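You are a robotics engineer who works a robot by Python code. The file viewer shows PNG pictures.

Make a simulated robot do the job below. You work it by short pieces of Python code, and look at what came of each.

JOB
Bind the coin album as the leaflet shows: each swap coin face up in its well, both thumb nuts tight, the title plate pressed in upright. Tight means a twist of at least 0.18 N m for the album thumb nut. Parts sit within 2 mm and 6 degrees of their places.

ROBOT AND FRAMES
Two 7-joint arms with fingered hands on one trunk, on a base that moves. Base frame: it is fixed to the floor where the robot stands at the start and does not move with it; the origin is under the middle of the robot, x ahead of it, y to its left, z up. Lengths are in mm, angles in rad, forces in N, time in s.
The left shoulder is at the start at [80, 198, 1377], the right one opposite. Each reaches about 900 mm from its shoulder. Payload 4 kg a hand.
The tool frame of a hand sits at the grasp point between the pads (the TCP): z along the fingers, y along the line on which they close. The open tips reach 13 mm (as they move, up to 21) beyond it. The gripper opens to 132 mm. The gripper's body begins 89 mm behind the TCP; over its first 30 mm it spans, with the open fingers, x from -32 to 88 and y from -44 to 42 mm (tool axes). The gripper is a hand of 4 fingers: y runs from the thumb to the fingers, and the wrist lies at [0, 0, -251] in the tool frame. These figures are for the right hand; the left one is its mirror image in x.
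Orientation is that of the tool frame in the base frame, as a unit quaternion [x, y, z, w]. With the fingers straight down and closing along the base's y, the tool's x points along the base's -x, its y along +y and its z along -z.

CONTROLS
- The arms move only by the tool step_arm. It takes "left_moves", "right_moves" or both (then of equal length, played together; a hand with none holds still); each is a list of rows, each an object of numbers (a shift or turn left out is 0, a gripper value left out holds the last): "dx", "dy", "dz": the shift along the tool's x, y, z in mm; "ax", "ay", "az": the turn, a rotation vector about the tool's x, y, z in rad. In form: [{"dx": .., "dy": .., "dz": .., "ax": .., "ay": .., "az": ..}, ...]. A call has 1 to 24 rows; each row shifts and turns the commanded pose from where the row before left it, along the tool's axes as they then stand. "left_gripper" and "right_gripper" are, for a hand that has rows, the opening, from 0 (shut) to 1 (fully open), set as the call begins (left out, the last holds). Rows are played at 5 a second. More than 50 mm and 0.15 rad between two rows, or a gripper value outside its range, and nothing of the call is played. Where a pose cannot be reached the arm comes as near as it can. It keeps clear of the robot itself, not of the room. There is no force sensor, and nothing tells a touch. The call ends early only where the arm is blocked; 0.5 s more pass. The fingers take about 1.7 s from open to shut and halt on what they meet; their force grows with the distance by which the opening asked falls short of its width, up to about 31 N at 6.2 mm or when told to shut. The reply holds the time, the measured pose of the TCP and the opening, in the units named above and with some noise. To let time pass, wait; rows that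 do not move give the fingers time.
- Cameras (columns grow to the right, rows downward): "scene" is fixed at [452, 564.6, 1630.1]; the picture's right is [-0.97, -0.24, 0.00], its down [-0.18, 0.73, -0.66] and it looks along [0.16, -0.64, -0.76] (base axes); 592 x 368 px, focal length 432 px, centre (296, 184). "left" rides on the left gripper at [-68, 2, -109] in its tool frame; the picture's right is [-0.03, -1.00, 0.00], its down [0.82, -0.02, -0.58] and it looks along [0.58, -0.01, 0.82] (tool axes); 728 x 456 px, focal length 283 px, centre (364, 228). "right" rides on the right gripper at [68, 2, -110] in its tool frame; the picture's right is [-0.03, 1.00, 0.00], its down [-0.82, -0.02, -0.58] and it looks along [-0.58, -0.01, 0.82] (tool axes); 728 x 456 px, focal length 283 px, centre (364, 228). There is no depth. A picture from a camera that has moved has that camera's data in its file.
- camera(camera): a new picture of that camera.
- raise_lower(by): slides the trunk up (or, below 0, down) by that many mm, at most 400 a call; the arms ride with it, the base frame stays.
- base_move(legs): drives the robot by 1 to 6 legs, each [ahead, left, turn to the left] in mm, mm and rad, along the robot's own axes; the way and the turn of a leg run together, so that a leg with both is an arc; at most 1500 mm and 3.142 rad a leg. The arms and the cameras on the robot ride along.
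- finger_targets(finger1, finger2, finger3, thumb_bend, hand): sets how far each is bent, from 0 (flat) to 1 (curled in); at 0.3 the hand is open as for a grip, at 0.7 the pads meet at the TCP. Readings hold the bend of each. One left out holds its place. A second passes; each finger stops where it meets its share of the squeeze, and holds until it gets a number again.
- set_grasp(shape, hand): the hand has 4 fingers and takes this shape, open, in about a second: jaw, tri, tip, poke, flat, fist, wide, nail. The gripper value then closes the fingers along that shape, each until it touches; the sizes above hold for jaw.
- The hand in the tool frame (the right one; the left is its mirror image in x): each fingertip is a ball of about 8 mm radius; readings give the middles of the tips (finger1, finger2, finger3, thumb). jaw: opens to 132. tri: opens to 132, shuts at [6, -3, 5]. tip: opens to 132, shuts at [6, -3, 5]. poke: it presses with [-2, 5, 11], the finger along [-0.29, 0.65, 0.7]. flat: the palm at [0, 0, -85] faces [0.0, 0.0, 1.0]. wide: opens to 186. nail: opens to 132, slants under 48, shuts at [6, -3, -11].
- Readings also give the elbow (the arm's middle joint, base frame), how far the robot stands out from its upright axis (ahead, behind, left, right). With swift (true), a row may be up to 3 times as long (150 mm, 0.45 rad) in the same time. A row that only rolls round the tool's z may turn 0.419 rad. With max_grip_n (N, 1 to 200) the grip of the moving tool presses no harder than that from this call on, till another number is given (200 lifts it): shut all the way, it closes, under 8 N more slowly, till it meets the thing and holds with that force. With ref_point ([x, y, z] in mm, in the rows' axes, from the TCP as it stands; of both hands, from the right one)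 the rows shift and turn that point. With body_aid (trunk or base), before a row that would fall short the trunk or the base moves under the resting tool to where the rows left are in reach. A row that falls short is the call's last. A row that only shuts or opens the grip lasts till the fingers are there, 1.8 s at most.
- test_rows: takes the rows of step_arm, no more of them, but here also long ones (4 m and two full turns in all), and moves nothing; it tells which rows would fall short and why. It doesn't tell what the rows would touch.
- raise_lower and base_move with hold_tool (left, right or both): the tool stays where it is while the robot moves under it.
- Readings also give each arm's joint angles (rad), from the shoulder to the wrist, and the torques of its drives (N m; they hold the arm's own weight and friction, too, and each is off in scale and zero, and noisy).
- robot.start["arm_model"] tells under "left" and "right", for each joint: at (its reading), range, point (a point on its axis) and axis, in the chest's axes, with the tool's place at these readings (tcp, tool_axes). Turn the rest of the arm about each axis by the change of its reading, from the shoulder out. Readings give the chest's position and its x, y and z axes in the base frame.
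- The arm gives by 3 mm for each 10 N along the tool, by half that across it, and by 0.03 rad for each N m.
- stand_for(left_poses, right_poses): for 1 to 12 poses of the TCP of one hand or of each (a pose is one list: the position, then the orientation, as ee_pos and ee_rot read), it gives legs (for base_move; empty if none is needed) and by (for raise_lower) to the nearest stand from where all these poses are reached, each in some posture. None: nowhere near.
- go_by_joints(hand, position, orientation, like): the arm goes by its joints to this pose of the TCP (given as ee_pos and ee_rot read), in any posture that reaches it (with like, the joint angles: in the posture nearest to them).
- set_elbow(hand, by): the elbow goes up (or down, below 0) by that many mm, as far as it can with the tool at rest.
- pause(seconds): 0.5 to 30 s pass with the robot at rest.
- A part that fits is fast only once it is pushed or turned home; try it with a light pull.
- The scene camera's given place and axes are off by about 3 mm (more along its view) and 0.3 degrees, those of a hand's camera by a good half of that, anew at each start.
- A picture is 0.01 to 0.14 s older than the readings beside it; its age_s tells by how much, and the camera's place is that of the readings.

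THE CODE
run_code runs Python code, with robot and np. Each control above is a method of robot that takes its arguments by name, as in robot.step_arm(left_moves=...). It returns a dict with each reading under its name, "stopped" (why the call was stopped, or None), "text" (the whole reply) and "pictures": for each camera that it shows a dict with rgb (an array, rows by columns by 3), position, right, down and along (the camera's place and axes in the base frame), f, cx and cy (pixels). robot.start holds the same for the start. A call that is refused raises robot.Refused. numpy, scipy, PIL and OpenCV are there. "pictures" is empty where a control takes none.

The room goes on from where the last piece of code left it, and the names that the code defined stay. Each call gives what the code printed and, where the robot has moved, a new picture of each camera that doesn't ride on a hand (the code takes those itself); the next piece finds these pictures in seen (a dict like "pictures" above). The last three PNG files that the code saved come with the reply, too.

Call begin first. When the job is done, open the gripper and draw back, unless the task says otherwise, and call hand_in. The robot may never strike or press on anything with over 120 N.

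Request:
begin()

```text
The code runs in /workdir/runs/start0.
clock: 0.0
left_ee_pos: [387.9, 30.0, 1003.2]
left_ee_rot: [0.0, 1.0, 0.0, 0.0]
left_gripper_width: 131.8
left_shape: jaw
left_bend: [0.3, 0.3, 0.3, 0.3]
left_fingertips: [[-18.3, 74.1, 5.1], [18.4, 74.6, 4.6], [17.6, -74.2, 5.0], [-17.8, -73.9, 5.4]]
left_joint angles: [-0.497, -0.532, 1.351, 1.239, 1.857, 2.85, -2.358]
left_joint torques: [-0.14, 9.56, 8.89, 8.05, 0.03, -0.05, -0.11]
left_elbow: [135.1, 166.9, 1145.2]
right_ee_pos: [331.9, -202.5, 1030.7]
right_ee_rot: [0.0, 1.0, 0.0, 0.0]
right_gripper_width: 132.1
right_shape: jaw
right_bend: [0.3, 0.3, 0.3, 0.3]
right_fingertips: [[17.8, 74.5, 4.2], [-18.2, 74.4, 4.9], [-18.0, -73.9, 4.5], [18.3, -73.4, 5.5]]
right_joint angles: [0.023, -1.101, 1.614, 1.546, 1.847, 2.861, 0.255]
right_joint torques: [-0.01, 2.39, 10.1, 6.55, -0.09, 0.04, 0.1]
right_elbow: [41.4, -195.6, 1171.5]
trunk travel left (down, up): [-787.0, 53.0]
robot x, y, heading: [-2.8, -2.1, 0.002]
stands out: [482.0, 275.0, 315.0, 286.0]
chest position: [0.9, -1.5, 1377.0]
chest axes: [[1.0, 0.0, -0.0009], [0.0, 1.0, 0.0003], [0.0009, -0.0003, 1.0]]
at 0 s; pictures: scene
```

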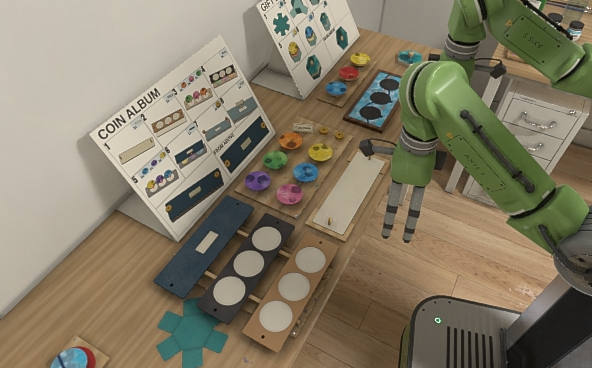

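```python
from PIL import Image
import json
print(robot.start.keys())
print(robot.start['text'])
print(json.dumps(robot.start['arm_model'],default=str)[:3000])
sc=robot.start['pictures']['scene']
print({k:v for k,v in sc.items() if k!='rgb'})
Image.fromarray(sc['rgb']).resize((592*3,368*3),Image.LANCZOS).save('scene.png')
for c in ['left','right']:
    r=robot.camera(camera=c)
    p=r['pictures'][c]
    print({k:v for k,v in p.items() if k!='rgb'})
    Image.fromarray(p['rgb']).resize((728*2,456*2),Image.LANCZOS).save(c+'.png')
```

```text
dict_keys(['stopped', 'text', 'clock', 'left_ee_pos', 'left_ee_rot', 'left_gripper_width', 'left_shape', 'left_bend', 'left_fingertips', 'left_joint angles', 'left_joint torques', 'left_elbow', 'right_ee_pos', 'right_ee_rot', 'right_gripper_width', 'right_shape', 'right_bend', 'right_fingertips', 'right_joint angles', 'right_joint torques', 'right_elbow', 'trunk travel left (down, up)', 'robot x, y, heading', 'stands out', 'chest position', 'chest axes', 'pictures', 'arm_model'])
clock: 0.0
left_ee_pos: [387.9, 30.0, 1003.2]
left_ee_rot: [0.0, 1.0, 0.0, 0.0]
left_gripper_width: 131.8
left_shape: jaw
left_bend: [0.3, 0.3, 0.3, 0.3]
left_fingertips: [[-18.3, 74.1, 5.1], [18.4, 74.6, 4.6], [17.6, -74.2, 5.0], [-17.8, -73.9, 5.4]]
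left_joint angles: [-0.497, -0.532, 1.351, 1.239, 1.857, 2.85, -2.358]
left_joint torques: [-0.14, 9.56, 8.89, 8.05, 0.03, -0.05, -0.11]
left_elbow: [135.1, 166.9, 1145.2]
right_ee_pos: [331.9, -202.5, 1030.7]
right_ee_rot: [0.0, 1.0, 0.0, 0.0]
right_gripper_width: 132.1
right_shape: jaw
right_bend: [0.3, 0.3, 0.3, 0.3]
right_fingertips: [[17.8, 74.5, 4.2], [-18.2, 74.4, 4.9], [-18.0, -73.9, 4.5], [18.3, -73.4, 5.5]]
right_joint angles: [0.023, -1.101, 1.614, 1.546, 1.847, 2.861, 0.255]
right_joint torques: [-0.01, 2.39, 10.1, 6.55, -0.09, 0.04, 0.1]
right_elbow: [41.4, -195.6, 1171.5]
trunk travel left (down, up): [-787.0, 53.0]
robot x, y, heading: [-2.8, -2.1, 0.002]
stands out: [482.0, 275.0, 315.0, 286.0]
chest position: [0.9, -1.5, 1377.0]
chest axes: [[1.0, 0.0, -0.0009], [0.0, 1.0, 0.0003], [0.0009, -0.0003, 1.0]]
{"left": {"at": [-0.49707, -0.53233, 1.35158, 1.23866, 1.85668, 2.8496, -2.35846], "range": [[-1.8675, 1.8675], [-1.15192, 2.16421], [-0.45379, 1.65806], [0.03491, 2.56563], [-2.86234, 2.86234], [-2.86234, 2.86234], [-3.00197, 3.00197]], "point": [[78.6, 198.0, 100.2], [78.7, 198.0, 0.1], [3.9, 238.6, -144.6], [133.5, 168.3, -232.8], [224.1, 119.1, -218.8], [385.2, 31.7, -121.5], [385.3, 31.7, -191.5]], "axis": [[-0.0009, 0.0003, 1.0], [-0.4769, -0.8789, -0.0002], [-0.4769, -0.8789, -0.0002], [-0.4769, -0.8789, -0.0002], [-0.7762, 0.4213, -0.4691], [-0.6143, 0.6112, 0.4991], [-0.0012, 0.0006, 1.0]], "slides": [false, false, false, false, false, false, false], "tcp": [385.5, 31.6, -372.9], "tool_axes": [[-1.0, -0.0001, -0.0012], [-0.0001, 1.0, -0.0006], [0.0012, -0.0006, -1.0]]}, "right": {"at": [0.02217, -1.10148, 1.61495, 1.54706, 1.84708, 2.86007, 0.25395], "range": [[-1.8675, 1.8675], [-1.15192, 2.16421], [-0.45379, 1.65806], [0.03491, 2.56563], [-2.86234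, 2.86234], [-2.86234, 2.86234], [-3.00197, 3.00197]], "point": [[78.6, -197.0, 100.3], [78.7, -197.1, 0.3], [-71.0, -193.8, -75.8], [43.0, -196.3, -204.3], [146.1, -198.6, -190.1], [329.0, -202.7, -92.3], [329.1, -202.7, -162.3]], "axis": [[0.0009, -0.0003, -1.0], [-0.0222, -0.9998, 0.0003], [-0.0222, -0.9998, 0.0003], [-0.0222, -0.9998, 0.0003], [0.8819, -0.0195, 0.4711], [0.8387, 0.2174, -0.4993], [0.0011, -0.0003, -1.0]], "slides": [false, false, false, false, false, false, false], "tcp": [329.3, -202.7, -343.7], "tool_axes": [[-1.0, 0.0001, -0.0011], [0.0001, 1.0, -0.0003], [0.0011, -0.0003, -1.0]]}}
{'position': array([ 452. ,  564.6, 1630.1]), 'right': array([-0.9702, -0.2421,  0.    ]), 'down': array([-0.183 ,  0.7331, -0.655 ]), 'along': array([ 0.1586, -0.6355, -0.7556]), 'f': 431.8, 'cx': 296.0, 'cy': 184.0, 'age_s': 0.106}
{'position': array([ 457.1,   33.6, 1112.3]), 'right': array([ 0.0259, -0.9997, -0.0012]), 'down': array([-0.8162, -0.0217,  0.5773]), 'along': array([-0.5772, -0.0139, -0.8165]), 'f': 283.4, 'cx': 364.0, 'cy': 228.0, 'age_s': 0.047}
{'position': array([ 262.4, -202.3, 1142.4]), 'right': array([0.0241, 0.9997, 0.    ]), 'down': array([ 0.8167, -0.0197,  0.5766]), 'along': array([ 0.5765, -0.0139, -0.817 ]), 'f': 283.4, 'cx': 364.0, 'cy': 228.0, 'age_s': 0.022}
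at 0 s; pictures: scene.png, left.png, right.png
```

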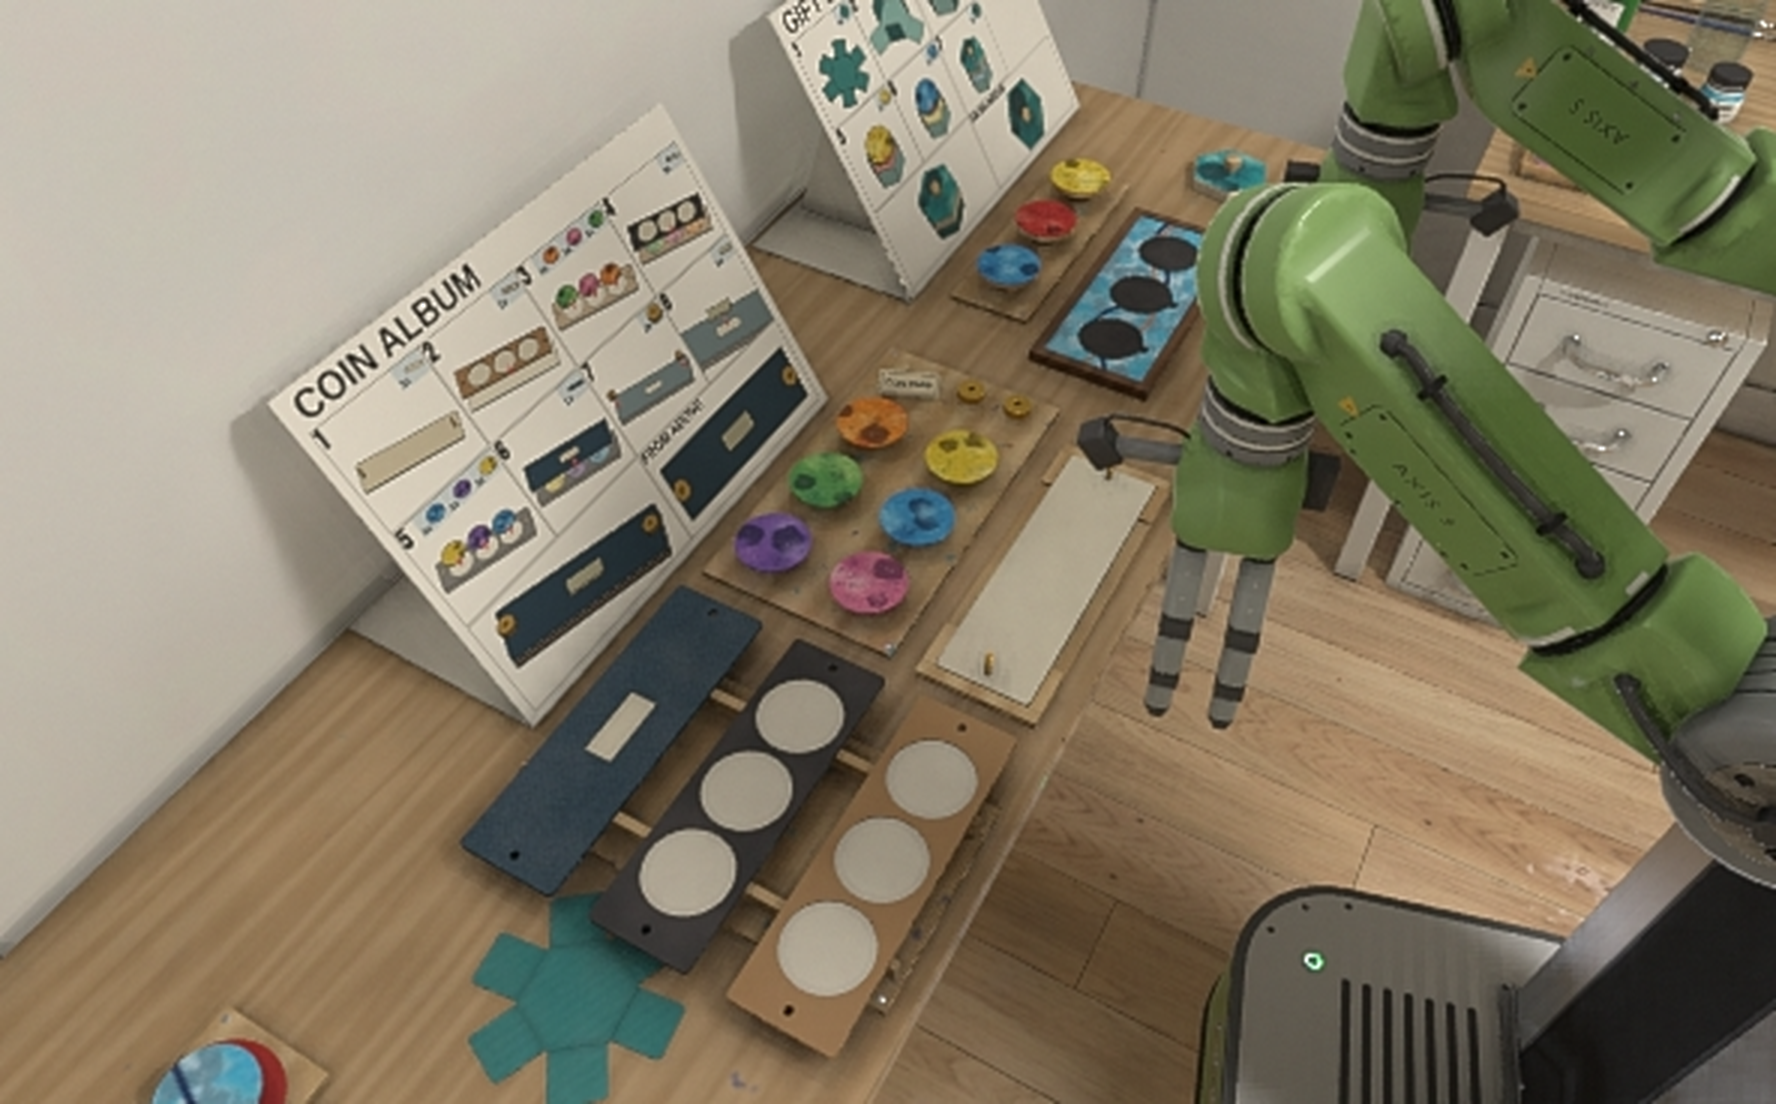

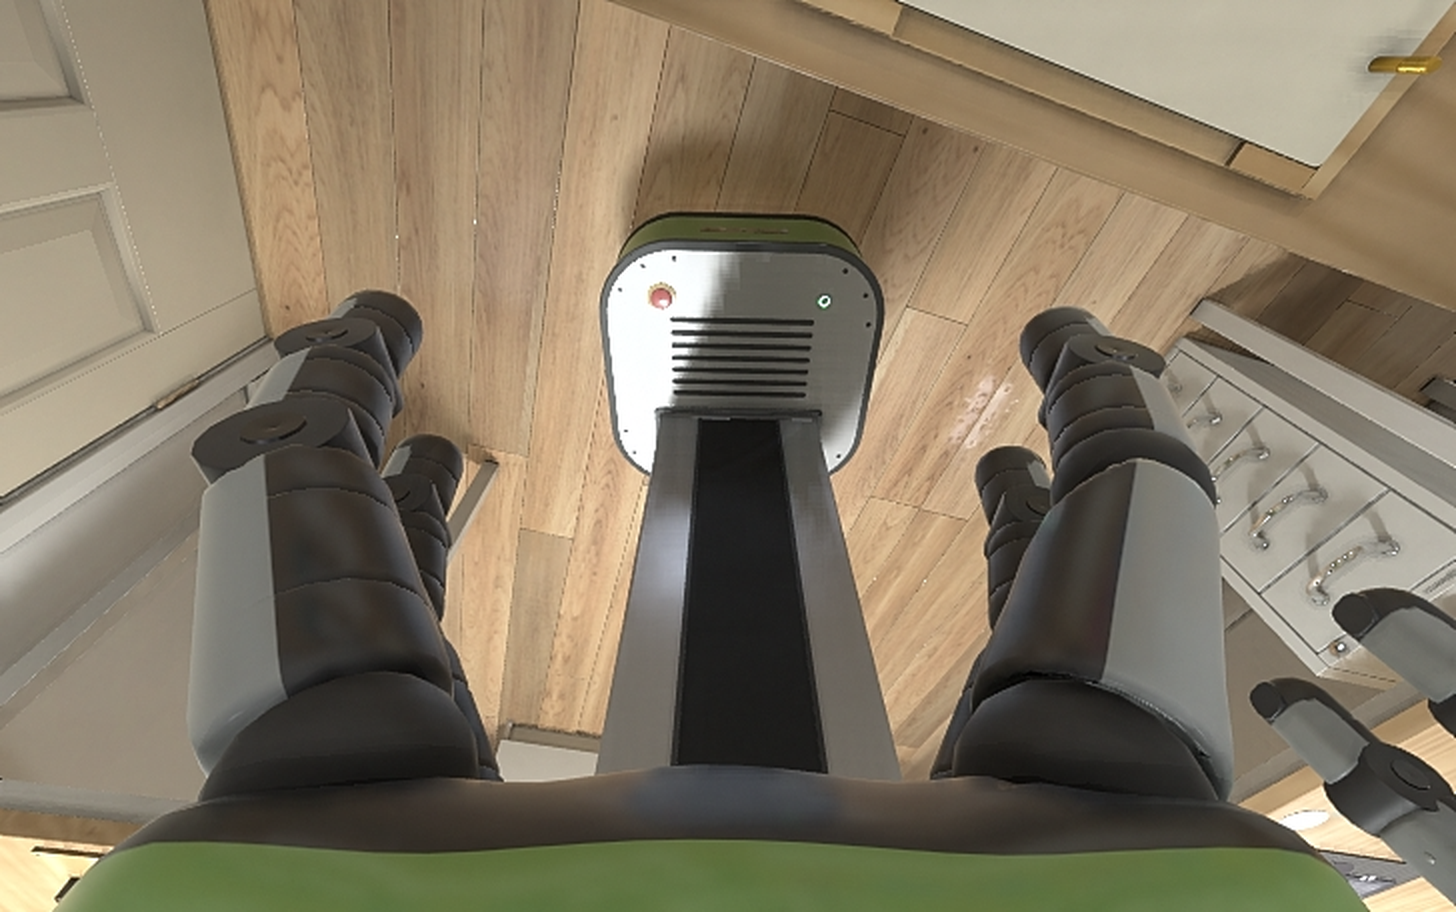

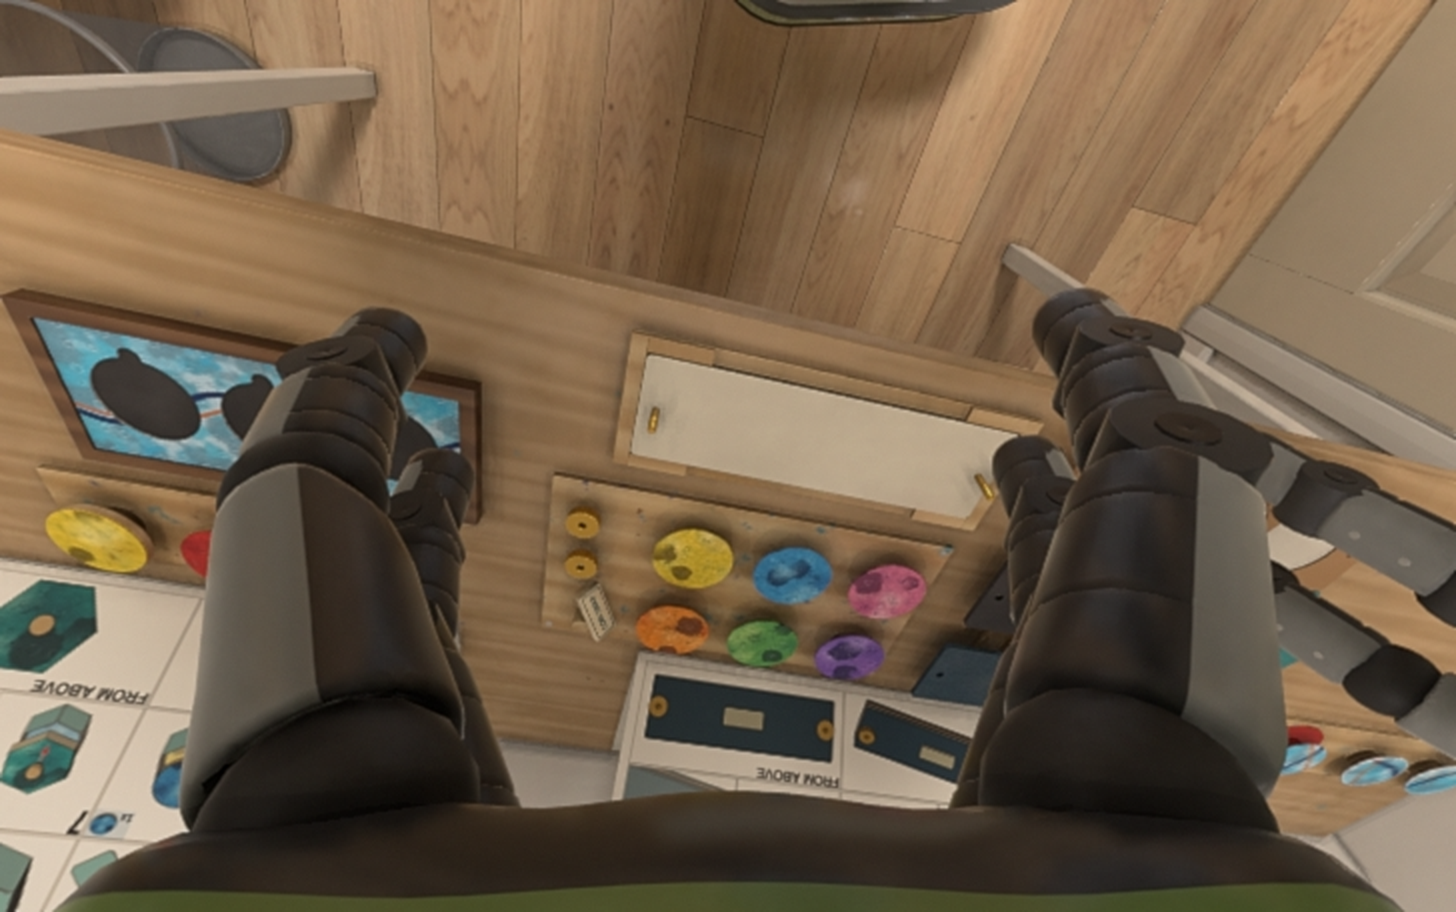

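```python
from scipy.spatial.transform import Rotation as Rot
import cv2, pickle
np.set_printoptions(precision=1,suppress=True,linewidth=160)
def ray(p,u,v):
    d=np.array(p['along'])+np.array(p['right'])*(u-p['cx'])/p['f']+np.array(p['down'])*(v-p['cy'])/p['f']
    return np.array(p['position']),d/np.linalg.norm(d)
def onz(p,u,v,z):
    o,d=ray(p,u,v); return o+d*(z-o[2])/d[2]
def proj(p,X):
    X=np.atleast_2d(X)-np.array(p['position'])
    w=X@np.array(p['along'])
    return np.stack([p['cx']+p['f']*(X@np.array(p['right']))/w,p['cy']+p['f']*(X@np.array(p['down']))/w],1)
def tri(obs):
    A=np.zeros((3,3));b=np.zeros(3)
    for p,u,v in obs:
        o,d=ray(p,u,v);M=np.eye(3)-np.outer(d,d);A+=M;b+=M@o
    X=np.linalg.solve(A,b)
    return X,[np.round(proj(p,X)[0]-[u,v],1) for p,u,v in obs]
def cam(c):
    r=robot.camera(camera=c); return r['pictures'][c]
L0=cam('left');R0=cam('right');S0=sc
print('post R base',tri([(S0,1108/3,476/3),(R0,653/2,430/2),(L0,1372/2,66/2)]))
print('post L base',tri([(S0,989/3,672/3),(R0,979/2,478/2)]))
print('yellow',tri([(S0,961/3,455/3),(R0,692/2,557/2)]))
print('pink',tri([(S0,869/3,582/3),(R0,887/2,591/2)]))
print('purple',tri([(S0,773/3,541/3),(R0,850/2,657/2)]))
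print('nut1',tri([(S0,1017/3,404/3),(R0,582/2,523/2)]))
print('nut2',tri([(S0,971/3,389/3),(R0,580/2,565/2)]))
print('leaflet corner',tri([(S0,827/3,398/3),(R0,640/2,655/2)]))
```

```text
post R base (array([ 461.8, -253.1,  815. ]), [array([-1.7, -0.3]), array([ 3.5, -5.5]), array([11.5, -1.5])])
post L base (array([518.9, -24. , 811.8]), [array([-0.3, -0.3]), array([ 0.3, -0.5])])
yellow (array([ 585.9, -239. ,  822.7]), [array([0.1, 0.3]), array([-0.3,  0.4])])
pink (array([628.4, -79.3, 822.8]), [array([0. , 0.1]), array([-0.1,  0.1])])
purple (array([ 716.3, -101.5,  823.9]), [array([0.1, 0.2]), array([-0.2,  0.3])])
nut1 (array([ 550.6, -320.7,  819.1]), [array([0. , 0.1]), array([-0.1,  0.1])])
nut2 (array([ 595.7, -330.2,  819.2]), [array([0. , 0.1]), array([-0.1,  0.2])])
leaflet corner (array([ 726. , -296.9,  810.2]), [array([-0.1, -0.3]), array([ 0.2, -0.4])])
at 0 s; pictures: none, as the robot has not moved
```

```python
print('post R base',tri([(S0,1108/3,476/3),(R0,655/2,409/2),(L0,1372/2,66/2)]))
for n,(u,v) in dict(bl=(533,727),br=(827,398),back_l=(350,632),g_bl=(910,297),g_br=(1080,105)).items():
    print(n,onz(S0,u/3,v/3,802))
a=onz(S0,533/3,727/3,802);b=onz(S0,827/3,398/3,802)
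e=(a-b)/np.linalg.norm(a-b);print(e*100,np.degrees(np.arctan2(e[0],e[1])))
for P,(u,v) in ((a,(268,402)),(b,(660,103))):
    o,d=ray(S0,u/3,v/3);t=((P-o)@e)/(d@e);print('top',o+t*d)
for n,(u,v) in dict(brown1=(962,728),brown2=(788,1011),dark1=(833,667),dark2=(645,930),blue1=(712,612),blue2=(514,855)).items():
    print(n,onz(S0,u/3,v/3,840))
print('edge',onz(S0,870/3,1100/3,800),onz(S0,1160/3,570/3,800))
rs=[robot.camera(camera='scene') for i in range(8)]
print(np.array([r['right_ee_pos'] for r in rs]))
print(np.array([r['right_ee_rot'] for r in rs])*1000)
print(rs[-1]['text'])
```

```text
post R base (array([ 458.9, -256.9,  806.5]), [array([-0.9,  1.2]), array([0.1, 0.1]), array([4.2, 2.4])])
bl [844.2 103.4 802. ]
br [ 728.2 -304.5  802. ]
back_l [1024.4   55.2  802. ]
g_bl [ 687.4 -471.3  802. ]
g_br [ 573.9 -880.8  802. ]
[27.4 96.2  0. ] 15.87606797374309
top [ 986.6   62.9 1065.9]
top [ 874.3 -346.  1061.8]
brown1 [525.3  50.3 840. ]
brown2 [586.9 279.  840. ]
dark1 [630.2  20.7 840. ]
dark2 [691.7 250.7 840. ]
blue1 [735.4  -7.1 840. ]
blue2 [796.2 222.  840. ]
edge [528.1 305.8 800. ] [ 400.3 -169.4  800. ]
Traceback (most recent call last):
  File "code3", line 13, in <module>
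    print(np.array([r['right_ee_pos'] for r in rs]))
                    ~^^^^^^^^^^^^^^^^
KeyError: 'right_ee_pos'
at 0 s; pictures: none, as the robot has not moved
```

```python
print(rs[-1].keys(), rs[-1]['text'])
rs=[robot.pause(seconds=0.5) for i in range(4)]
print(np.array([r['right_ee_pos'] for r in rs]))
print(np.array([r['right_ee_rot'] for r in rs])*1000)
print(rs[-1]['text'])
ps=[cam('right') for i in range(5)]
for p in ps: print(p['position'],p['along']*1000,p['right']*1000)
import time
```

```text
dict_keys(['stopped', 'text', 'taken', 'pictures']) taken
[[ 331.8 -202.8 1030.4]
 [ 331.9 -202.9 1030.5]
 [ 331.9 -202.9 1030.5]
 [ 331.9 -202.9 1030.5]]
[[   0. 1000.    0.   -1.]
 [   0. 1000.    0.   -1.]
 [   0. 1000.    0.   -1.]
 [   0. 1000.    0.   -1.]]
clock: 2.0
left_ee_pos: [387.8, 29.8, 1003.3]
left_ee_rot: [0.0, 1.0, 0.0, -0.001]
left_gripper_width: 131.8
left_shape: jaw
left_bend: [0.3, 0.3, 0.3, 0.3]
left_fingertips: [[-18.3, 74.1, 5.1], [18.4, 74.6, 4.6], [17.6, -74.2, 5.0], [-17.8, -73.9, 5.4]]
left_joint angles: [-0.497, -0.532, 1.354, 1.236, 1.855, 2.85, -2.36]
left_joint torques: [-0.13, 9.83, 8.56, 7.84, -0.01, -0.05, -0.09]
left_elbow: [133.5, 166.9, 1145.9]
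right_ee_pos: [331.9, -202.9, 1030.5]
right_ee_rot: [0.0, 1.0, 0.0, -0.001]
right_gripper_width: 132.1
right_shape: jaw
right_bend: [0.3, 0.3, 0.3, 0.3]
right_fingertips: [[17.8, 74.5, 4.2], [-18.2, 74.4, 4.9], [-18.0, -73.9, 4.5], [18.3, -73.4, 5.5]]
right_joint angles: [0.024, -1.101, 1.616, 1.546, 1.847, 2.861, 0.253]
right_joint torques: [0.04, 2.37, 10.07, 6.69, -0.07, 0.05, 0.1]
right_elbow: [41.4, -195.6, 1171.5]
trunk travel left (down, up): [-787.0, 53.0]
robot x, y, heading: [-2.8, -2.1, 0.002]
stands out: [482.0, 275.0, 316.0, 287.0]
chest position: [0.9, -1.5, 1377.0]
chest axes: [[1.0, 0.0, -0.0009], [0.0, 1.0, 0.0003], [0.0009, -0.0003, 1.0]]
[ 262.5 -202.7 1142.2] [ 575.7  -13.7 -817.5] [ 24.1 999.7   0.3]
[ 262.5 -202.7 1142.2] [ 575.7  -13.7 -817.5] [ 24.1 999.7   0.3]
[ 262.5 -202.7 1142.2] [ 575.7  -13.7 -817.5] [ 24.1 999.7   0.3]
[ 262.5 -202.7 1142.2] [ 575.7  -13.7 -817.5] [ 24.1 999.7   0.3]
[ 262.5 -202.7 1142.2] [ 575.7  -13.7 -817.5] [ 24.1 999.7   0.3]
at 2 s; pictures: scene
```

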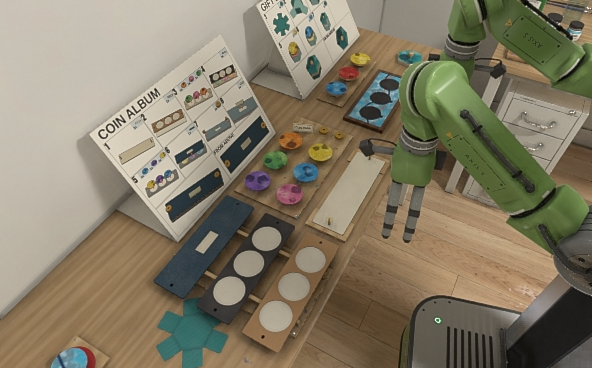

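```python
ST={}
def upd(r):
    if 'left_ee_pos' in r:
        ST.clear(); ST.update({k:v for k,v in r.items() if k!='pictures'})
    if r.get('stopped'): print('STOPPED:',r['stopped'])
    return r
upd(rs[-1])
TH=np.radians(-15.3)
RT=Rot.from_euler('z',TH).as_matrix()   # table frame -> base
def T2B(p): return RT@np.array(p,float)
def B2T(p): return np.array(p,float)@RT
def pose(h): return np.array(ST[h+'_ee_pos'],float),Rot.from_quat(ST[h+'_ee_rot'])
DOWN=Rot.from_quat([0,1,0,0])
def ori(yaw=0,pitch=0,roll=0):
    # yaw (deg) about vertical in table frame; pitch: fingers tilt toward +u (deg); roll: fingers tilt toward +v
    return Rot.from_euler('z',TH)*Rot.from_euler('x',np.radians(roll))*Rot.from_euler('y',-np.radians(pitch))*Rot.from_euler('z',np.radians(yaw))*DOWN
def rows_between(p0,R0,p1,R1,step=40,astep=0.12,nmin=1):
    dr=(R0.inv()*R1).as_rotvec()
    n=int(max(nmin,np.ceil(np.linalg.norm(p1-p0)/step),np.ceil(np.linalg.norm(dr)/astep)))
    rows=[];R=R0
    for i in range(n):
        d=R.inv().apply((p1-p0)/n);a=dr/n
        rows.append(dict(dx=float(d[0]),dy=float(d[1]),dz=float(d[2]),ax=float(a[0]),ay=float(a[1]),az=float(a[2])))
        R=R*Rot.from_rotvec(a)
    return rows
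def show(h):
    p,R=pose(h);Rt=(Rot.from_euler('z',-TH)*R)
    e=(Rt*DOWN.inv()).as_euler('zyx',degrees=True)
    print(h,'T',np.round(B2T(p),1),'yaw,pitch,roll',np.round([e[0],-e[1],e[2]],2).tolist(),'w',ST[h+'_gripper_width'],'q',ST[h+'_joint angles'],'t',ST['clock'])
r=upd(robot.base_move(legs=[[0,0,float(TH)],[90,0,0]]))
print(r['text'])
show('left');show('right')
```

```text
clock: 4.7
left_ee_pos: [470.0, -96.2, 1001.8]
left_ee_rot: [0.132, 0.991, 0.0, -0.003]
left_gripper_width: 131.8
left_shape: jaw
left_bend: [0.3, 0.3, 0.3, 0.3]
left_fingertips: [[-18.3, 74.1, 5.1], [18.4, 74.6, 4.6], [17.6, -74.2, 5.0], [-17.8, -73.9, 5.4]]
left_joint angles: [-0.497, -0.534, 1.356, 1.236, 1.855, 2.852, -2.36]
left_joint torques: [-0.55, 9.14, 8.79, 8.07, -0.01, 0.06, -0.04]
left_elbow: [261.4, 103.3, 1142.0]
right_ee_pos: [353.9, -307.4, 1032.0]
right_ee_rot: [0.132, 0.991, 0.0, -0.003]
right_gripper_width: 132.1
right_shape: jaw
right_bend: [0.3, 0.3, 0.3, 0.3]
right_fingertips: [[17.8, 74.5, 4.2], [-18.2, 74.4, 4.9], [-18.0, -73.9, 4.5], [18.3, -73.4, 5.5]]
right_joint angles: [0.023, -1.103, 1.618, 1.546, 1.847, 2.861, 0.253]
right_joint torques: [0.12, 2.15, 9.8, 6.62, -0.1, 0.05, 0.06]
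right_elbow: [75.1, -226.5, 1174.1]
trunk travel left (down, up): [-787.0, 53.0]
robot x, y, heading: [89.2, -22.4, -0.266]
stands out: [485.0, 275.0, 316.0, 286.0]
chest position: [90.8, -25.1, 1377.1]
chest axes: [[0.9649, -0.2627, -0.0038], [0.2627, 0.9649, 0.0004], [0.0036, -0.0014, 1.0]]
left T [ 478.7   31.2 1001.8] yaw,pitch,roll [0.13, -0.34, -0.05] w 131.8 q [-0.497, -0.534, 1.356, 1.236, 1.855, 2.852, -2.36] t 4.7
right T [ 422.5 -203.1 1032. ] yaw,pitch,roll [0.13, -0.34, -0.05] w 132.1 q [0.023, -1.103, 1.618, 1.546, 1.847, 2.861, 0.253] t 4.7
at 5 s; pictures: scene
```

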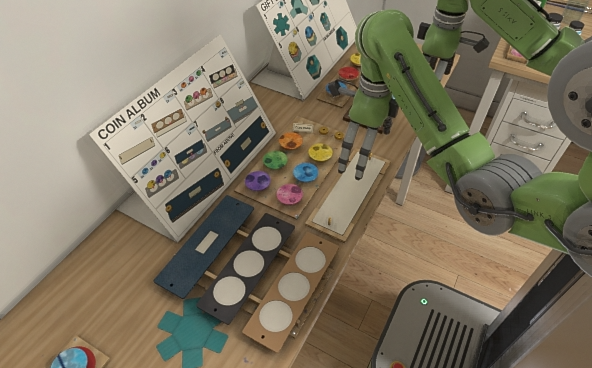

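```python
def move(h,pT=None,R=None,step=40,astep=0.12,nmin=1,grip=None,quiet=False,test=False,**kw):
    p0,R0=pose(h)
    p1=p0 if pT is None else T2B(pT)
    R1=R0 if R is None else R
    rows=rows_between(p0,R0,p1,R1,step,astep,nmin)
    if test:
        r=robot.test_rows(**{h+'_moves':rows[:24]});print(r['text']);return r
    for i in range(0,len(rows),24):
        a={h+'_moves':rows[i:i+24]};a.update(kw)
        if grip is not None:a[h+'_gripper']=float(grip)
        r=upd(robot.step_arm(**a))
        if r['stopped']:break
    if not quiet: show(h)
    return r
r=move('left',[480,300,1060],ori(0))
print(r['text'][:300]); print(r['pictures'].keys())
move('right',[640,0,1020],ori(0,35),test=True)
r=robot.test_rows(left_moves=[dict(az=3.1)]);print(r['text'])
r=robot.test_rows(left_moves=[dict(az=-3.1)]);print(r['text'])
```

```text
left T [ 477.3  195.4 1039.5] yaw,pitch,roll [0.13, 0.24, -0.08] w 131.8 q [-0.009, -0.831, 1.632, 1.267, 1.838, 2.873, -2.868] t 6.0
clock: 6.0
left_ee_pos: [511.9, 62.5, 1039.5]
left_ee_rot: [0.132, 0.991, -0.001, 0.002]
left_gripper_width: 131.8
left_shape: jaw
left_bend: [0.3, 0.3, 0.3, 0.3]
left_fingertips: [[-18.3, 74.1, 5.1], [18.4, 74.6, 4.6], [17.6, -74.2, 5.0], [-17.8, -73.9, 5.4]]
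left_joint angles: [-0.009, -0.831, 1.6
dict_keys([])
every row is in reach
right fingertips at the last pose, as now bent (base frame): [[624.0, -94.0, 1006.0], [652.0, -101.0, 1027.0], [613.0, -244.0, 1026.0], [585.0, -237.0, 1006.0]]
left hand would fall short: row 1 (row 1: joint 3, 7 at its end (1 is at the shoulder); short by 2.0 mm and 2.915 rad; another posture of the arm reaches the last pose; with body_aid the robot looks for a place from which the rows are in reach)
left fingertips at the last pose, as now bent (base frame): [[477.0, -5.0, 1033.0], [512.0, -13.0, 1033.0], [545.0, 131.0, 1033.0], [510.0, 139.0, 1033.0]]
every row is in reach
left fingertips at the last pose, as now bent (base frame): [[471.0, -2.0, 1033.0], [505.0, -13.0, 1033.0], [550.0, 128.0, 1033.0], [516.0, 139.0, 1033.0]]
at 6 s; pictures: scene
```

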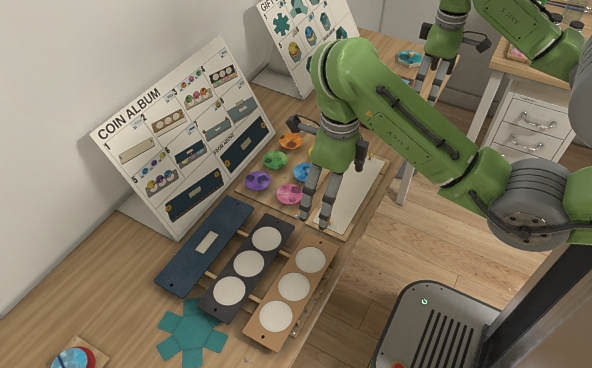

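```python
def tail(r):
    keys=('clock','left_','right_','trunk travel','robot x','stands out','chest ')
    t=[l for l in r['text'].split('\n') if not l.startswith(keys)]
    if t: print('  >>',' | '.join(t))
_upd=upd
def upd(r):
    _upd(r); tail(r); return r
r=upd(robot.step_arm(left_moves=[dict(az=-np.pi/12)]*12));show('left')
r=move('left',[490,330,1040],ori(180))
r=move('right',[640,0,1020],ori(0,35))
def snap(c,name=None,s=2,flip=False):
    p=cam(c);im=Image.fromarray(p['rgb'])
    if flip: im=im.rotate(180)
    im.resize((int(im.width*s),int(im.height*s)),Image.LANCZOS).save((name or c)+'.png');return p
R1=snap('right',flip=True);L1=snap('left',flip=True)
```

```text
>> left joints allow a turn about the tool's z of: [3.316, -2.618]
left T [ 475.7  195.4 1037.5] yaw,pitch,roll [-179.76, 0.57, 0.08] w 131.8 q [-0.009, -0.829, 1.609, 1.295, 1.826, 2.88, 0.267] t 8.9
  >> left hand out of reach, approached as far as the arm can: row 2 (row 2: the arm would meet the robot's body; short by 28.0 mm and 0.0 rad) | left joints allow a turn about the tool's z of: [3.142, -2.793]
left T [ 480.3  234.8 1037.6] yaw,pitch,roll [179.9, 0.45, 0.06] w 131.8 q [0.117, -0.81, 1.623, 1.253, 1.859, 2.848, 0.169] t 9.7
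  >> right joints allow a turn about the tool's z of: [1.571, -4.538]
right T [ 638.9   -0.9 1019.2] yaw,pitch,roll [-0.09, 34.84, 0.08] w 132.1 q [-0.541, -0.133, 0.726, 1.548, 2.204, 1.953, 1.384] t 12.4
at 12 s; pictures: scene, right.png, left.png
```

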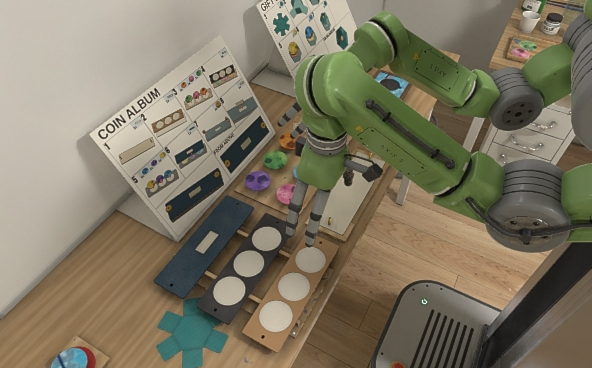

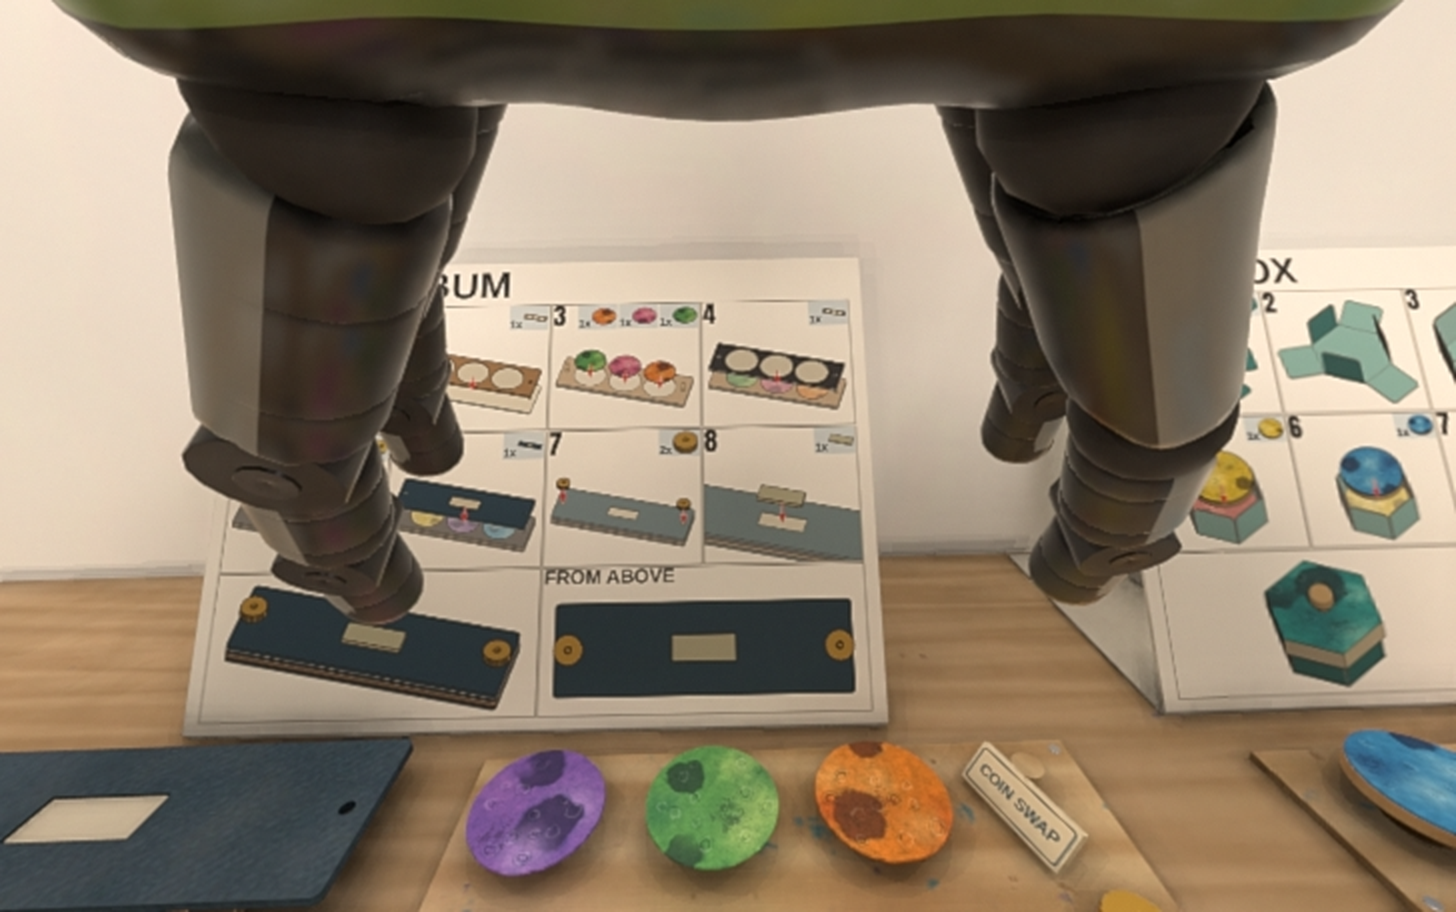

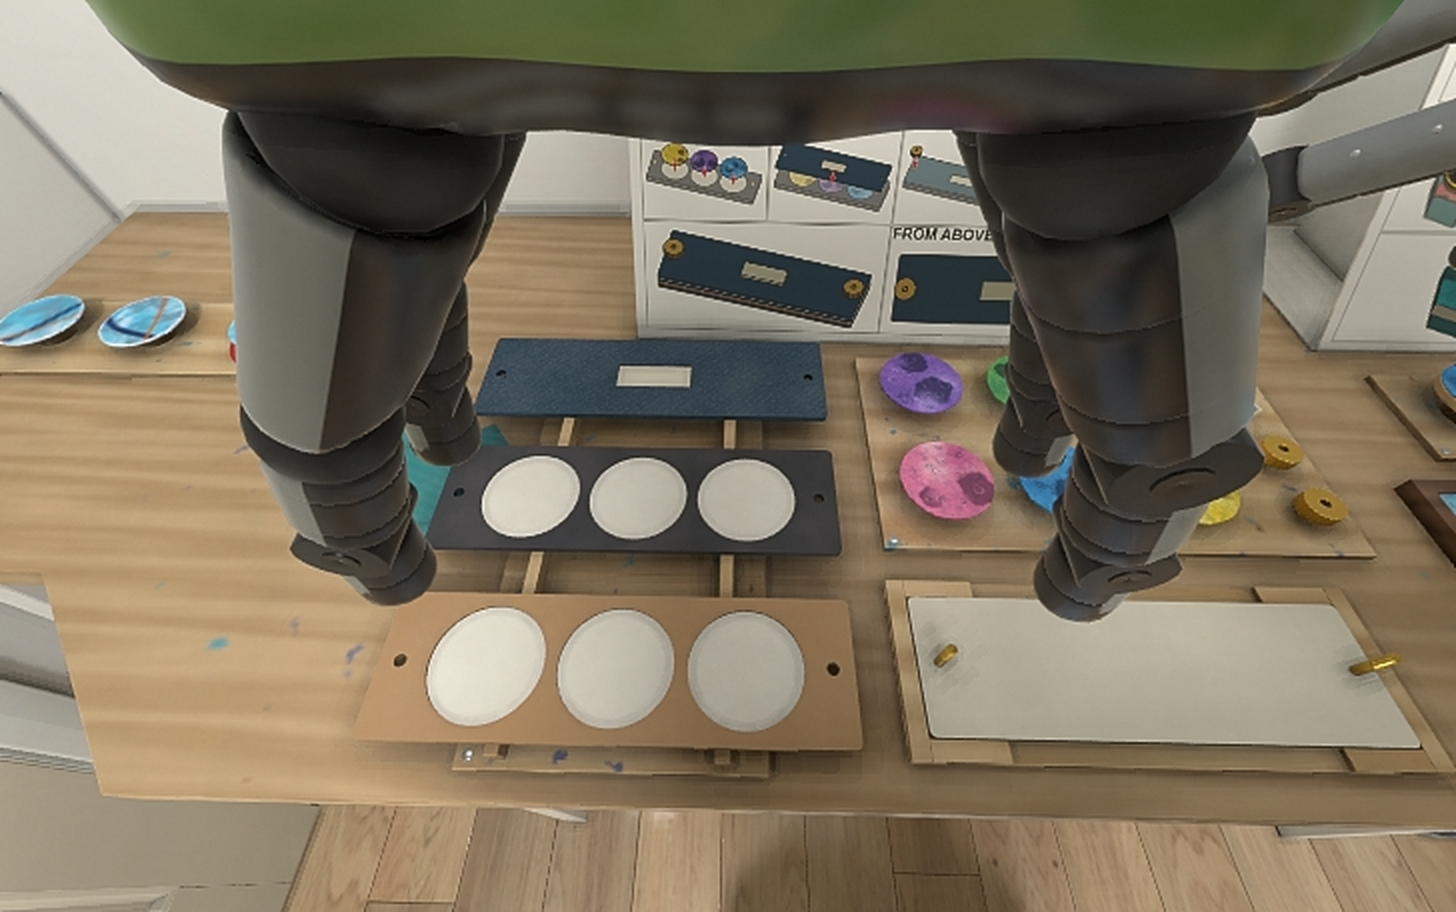

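```python
r=move('right',[560,-260,1050],ori(0,0))
r=move('left',[720,165,1040],ori(180,28),test=True)
r=move('left',[720,165,1040],ori(180,28))
L2=snap('left',flip=True)
```

```text
>> right joints allow a turn about the tool's z of: [2.793, -3.142]
right T [ 560.3 -257.5 1053.9] yaw,pitch,roll [0.13, 0.45, 0.06] w 132.1 q [0.155, -0.372, 1.518, 0.911, 1.885, 2.824, 0.154] t 15.0
every row is in reach
left fingertips at the last pose, as now bent (base frame): [[705.0, -97.0, 1028.0], [736.0, -106.0, 1045.0], [774.0, 37.0, 1045.0], [744.0, 45.0, 1028.0]]
  >> left joints allow a turn about the tool's z of: [4.014, -2.094]
left T [ 719.2  168.5 1040.3] yaw,pitch,roll [-179.9, 28.05, -0.18] w 131.8 q [-0.068, 0.03, 0.812, 1.292, 2.443, 2.014, 0.96] t 17.6
at 18 s; pictures: scene, left.png
```

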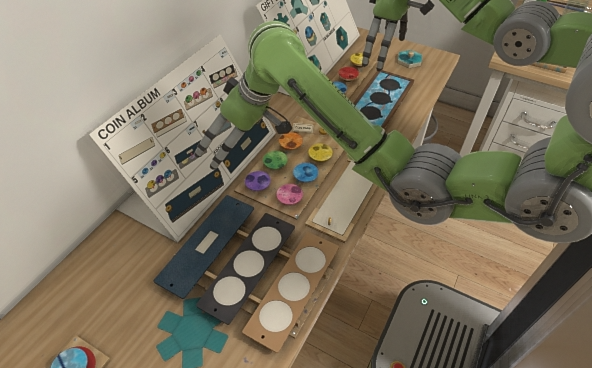

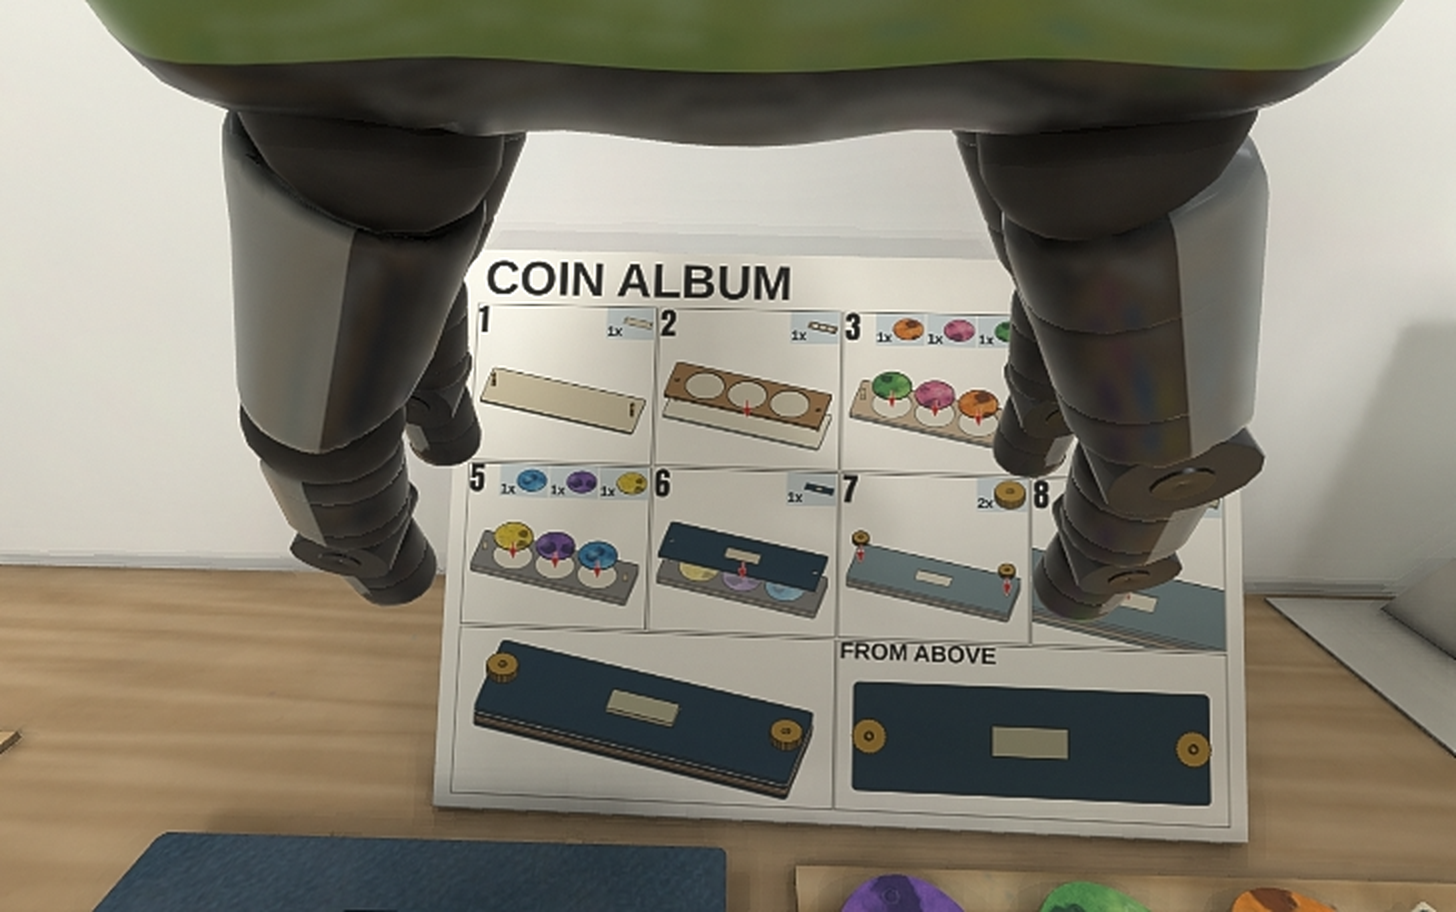

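```python
r=move('left',[800,215,985],ori(180,35))
L3=snap('left','la',flip=True)
r=move('left',[800,10,985],ori(180,35))
L4=snap('left','lb',flip=True)
```

```text
>> left joints allow a turn about the tool's z of: [4.014, -1.92]
left T [799.5 212.6 985.5] yaw,pitch,roll [179.94, 34.61, 0.18] w 131.8 q [0.03, 0.25, 0.545, 1.127, 2.697, 1.562, 1.079] t 19.4
  >> left joints allow a turn about the tool's z of: [4.538, -1.396]
left T [802.2   9.1 987.3] yaw,pitch,roll [-179.88, 35.01, 0.04] w 131.8 q [-0.37, 0.419, 0.447, 0.991, 2.477, 1.527, 1.496] t 21.2
at 21 s; pictures: scene, la.png, lb.png
```

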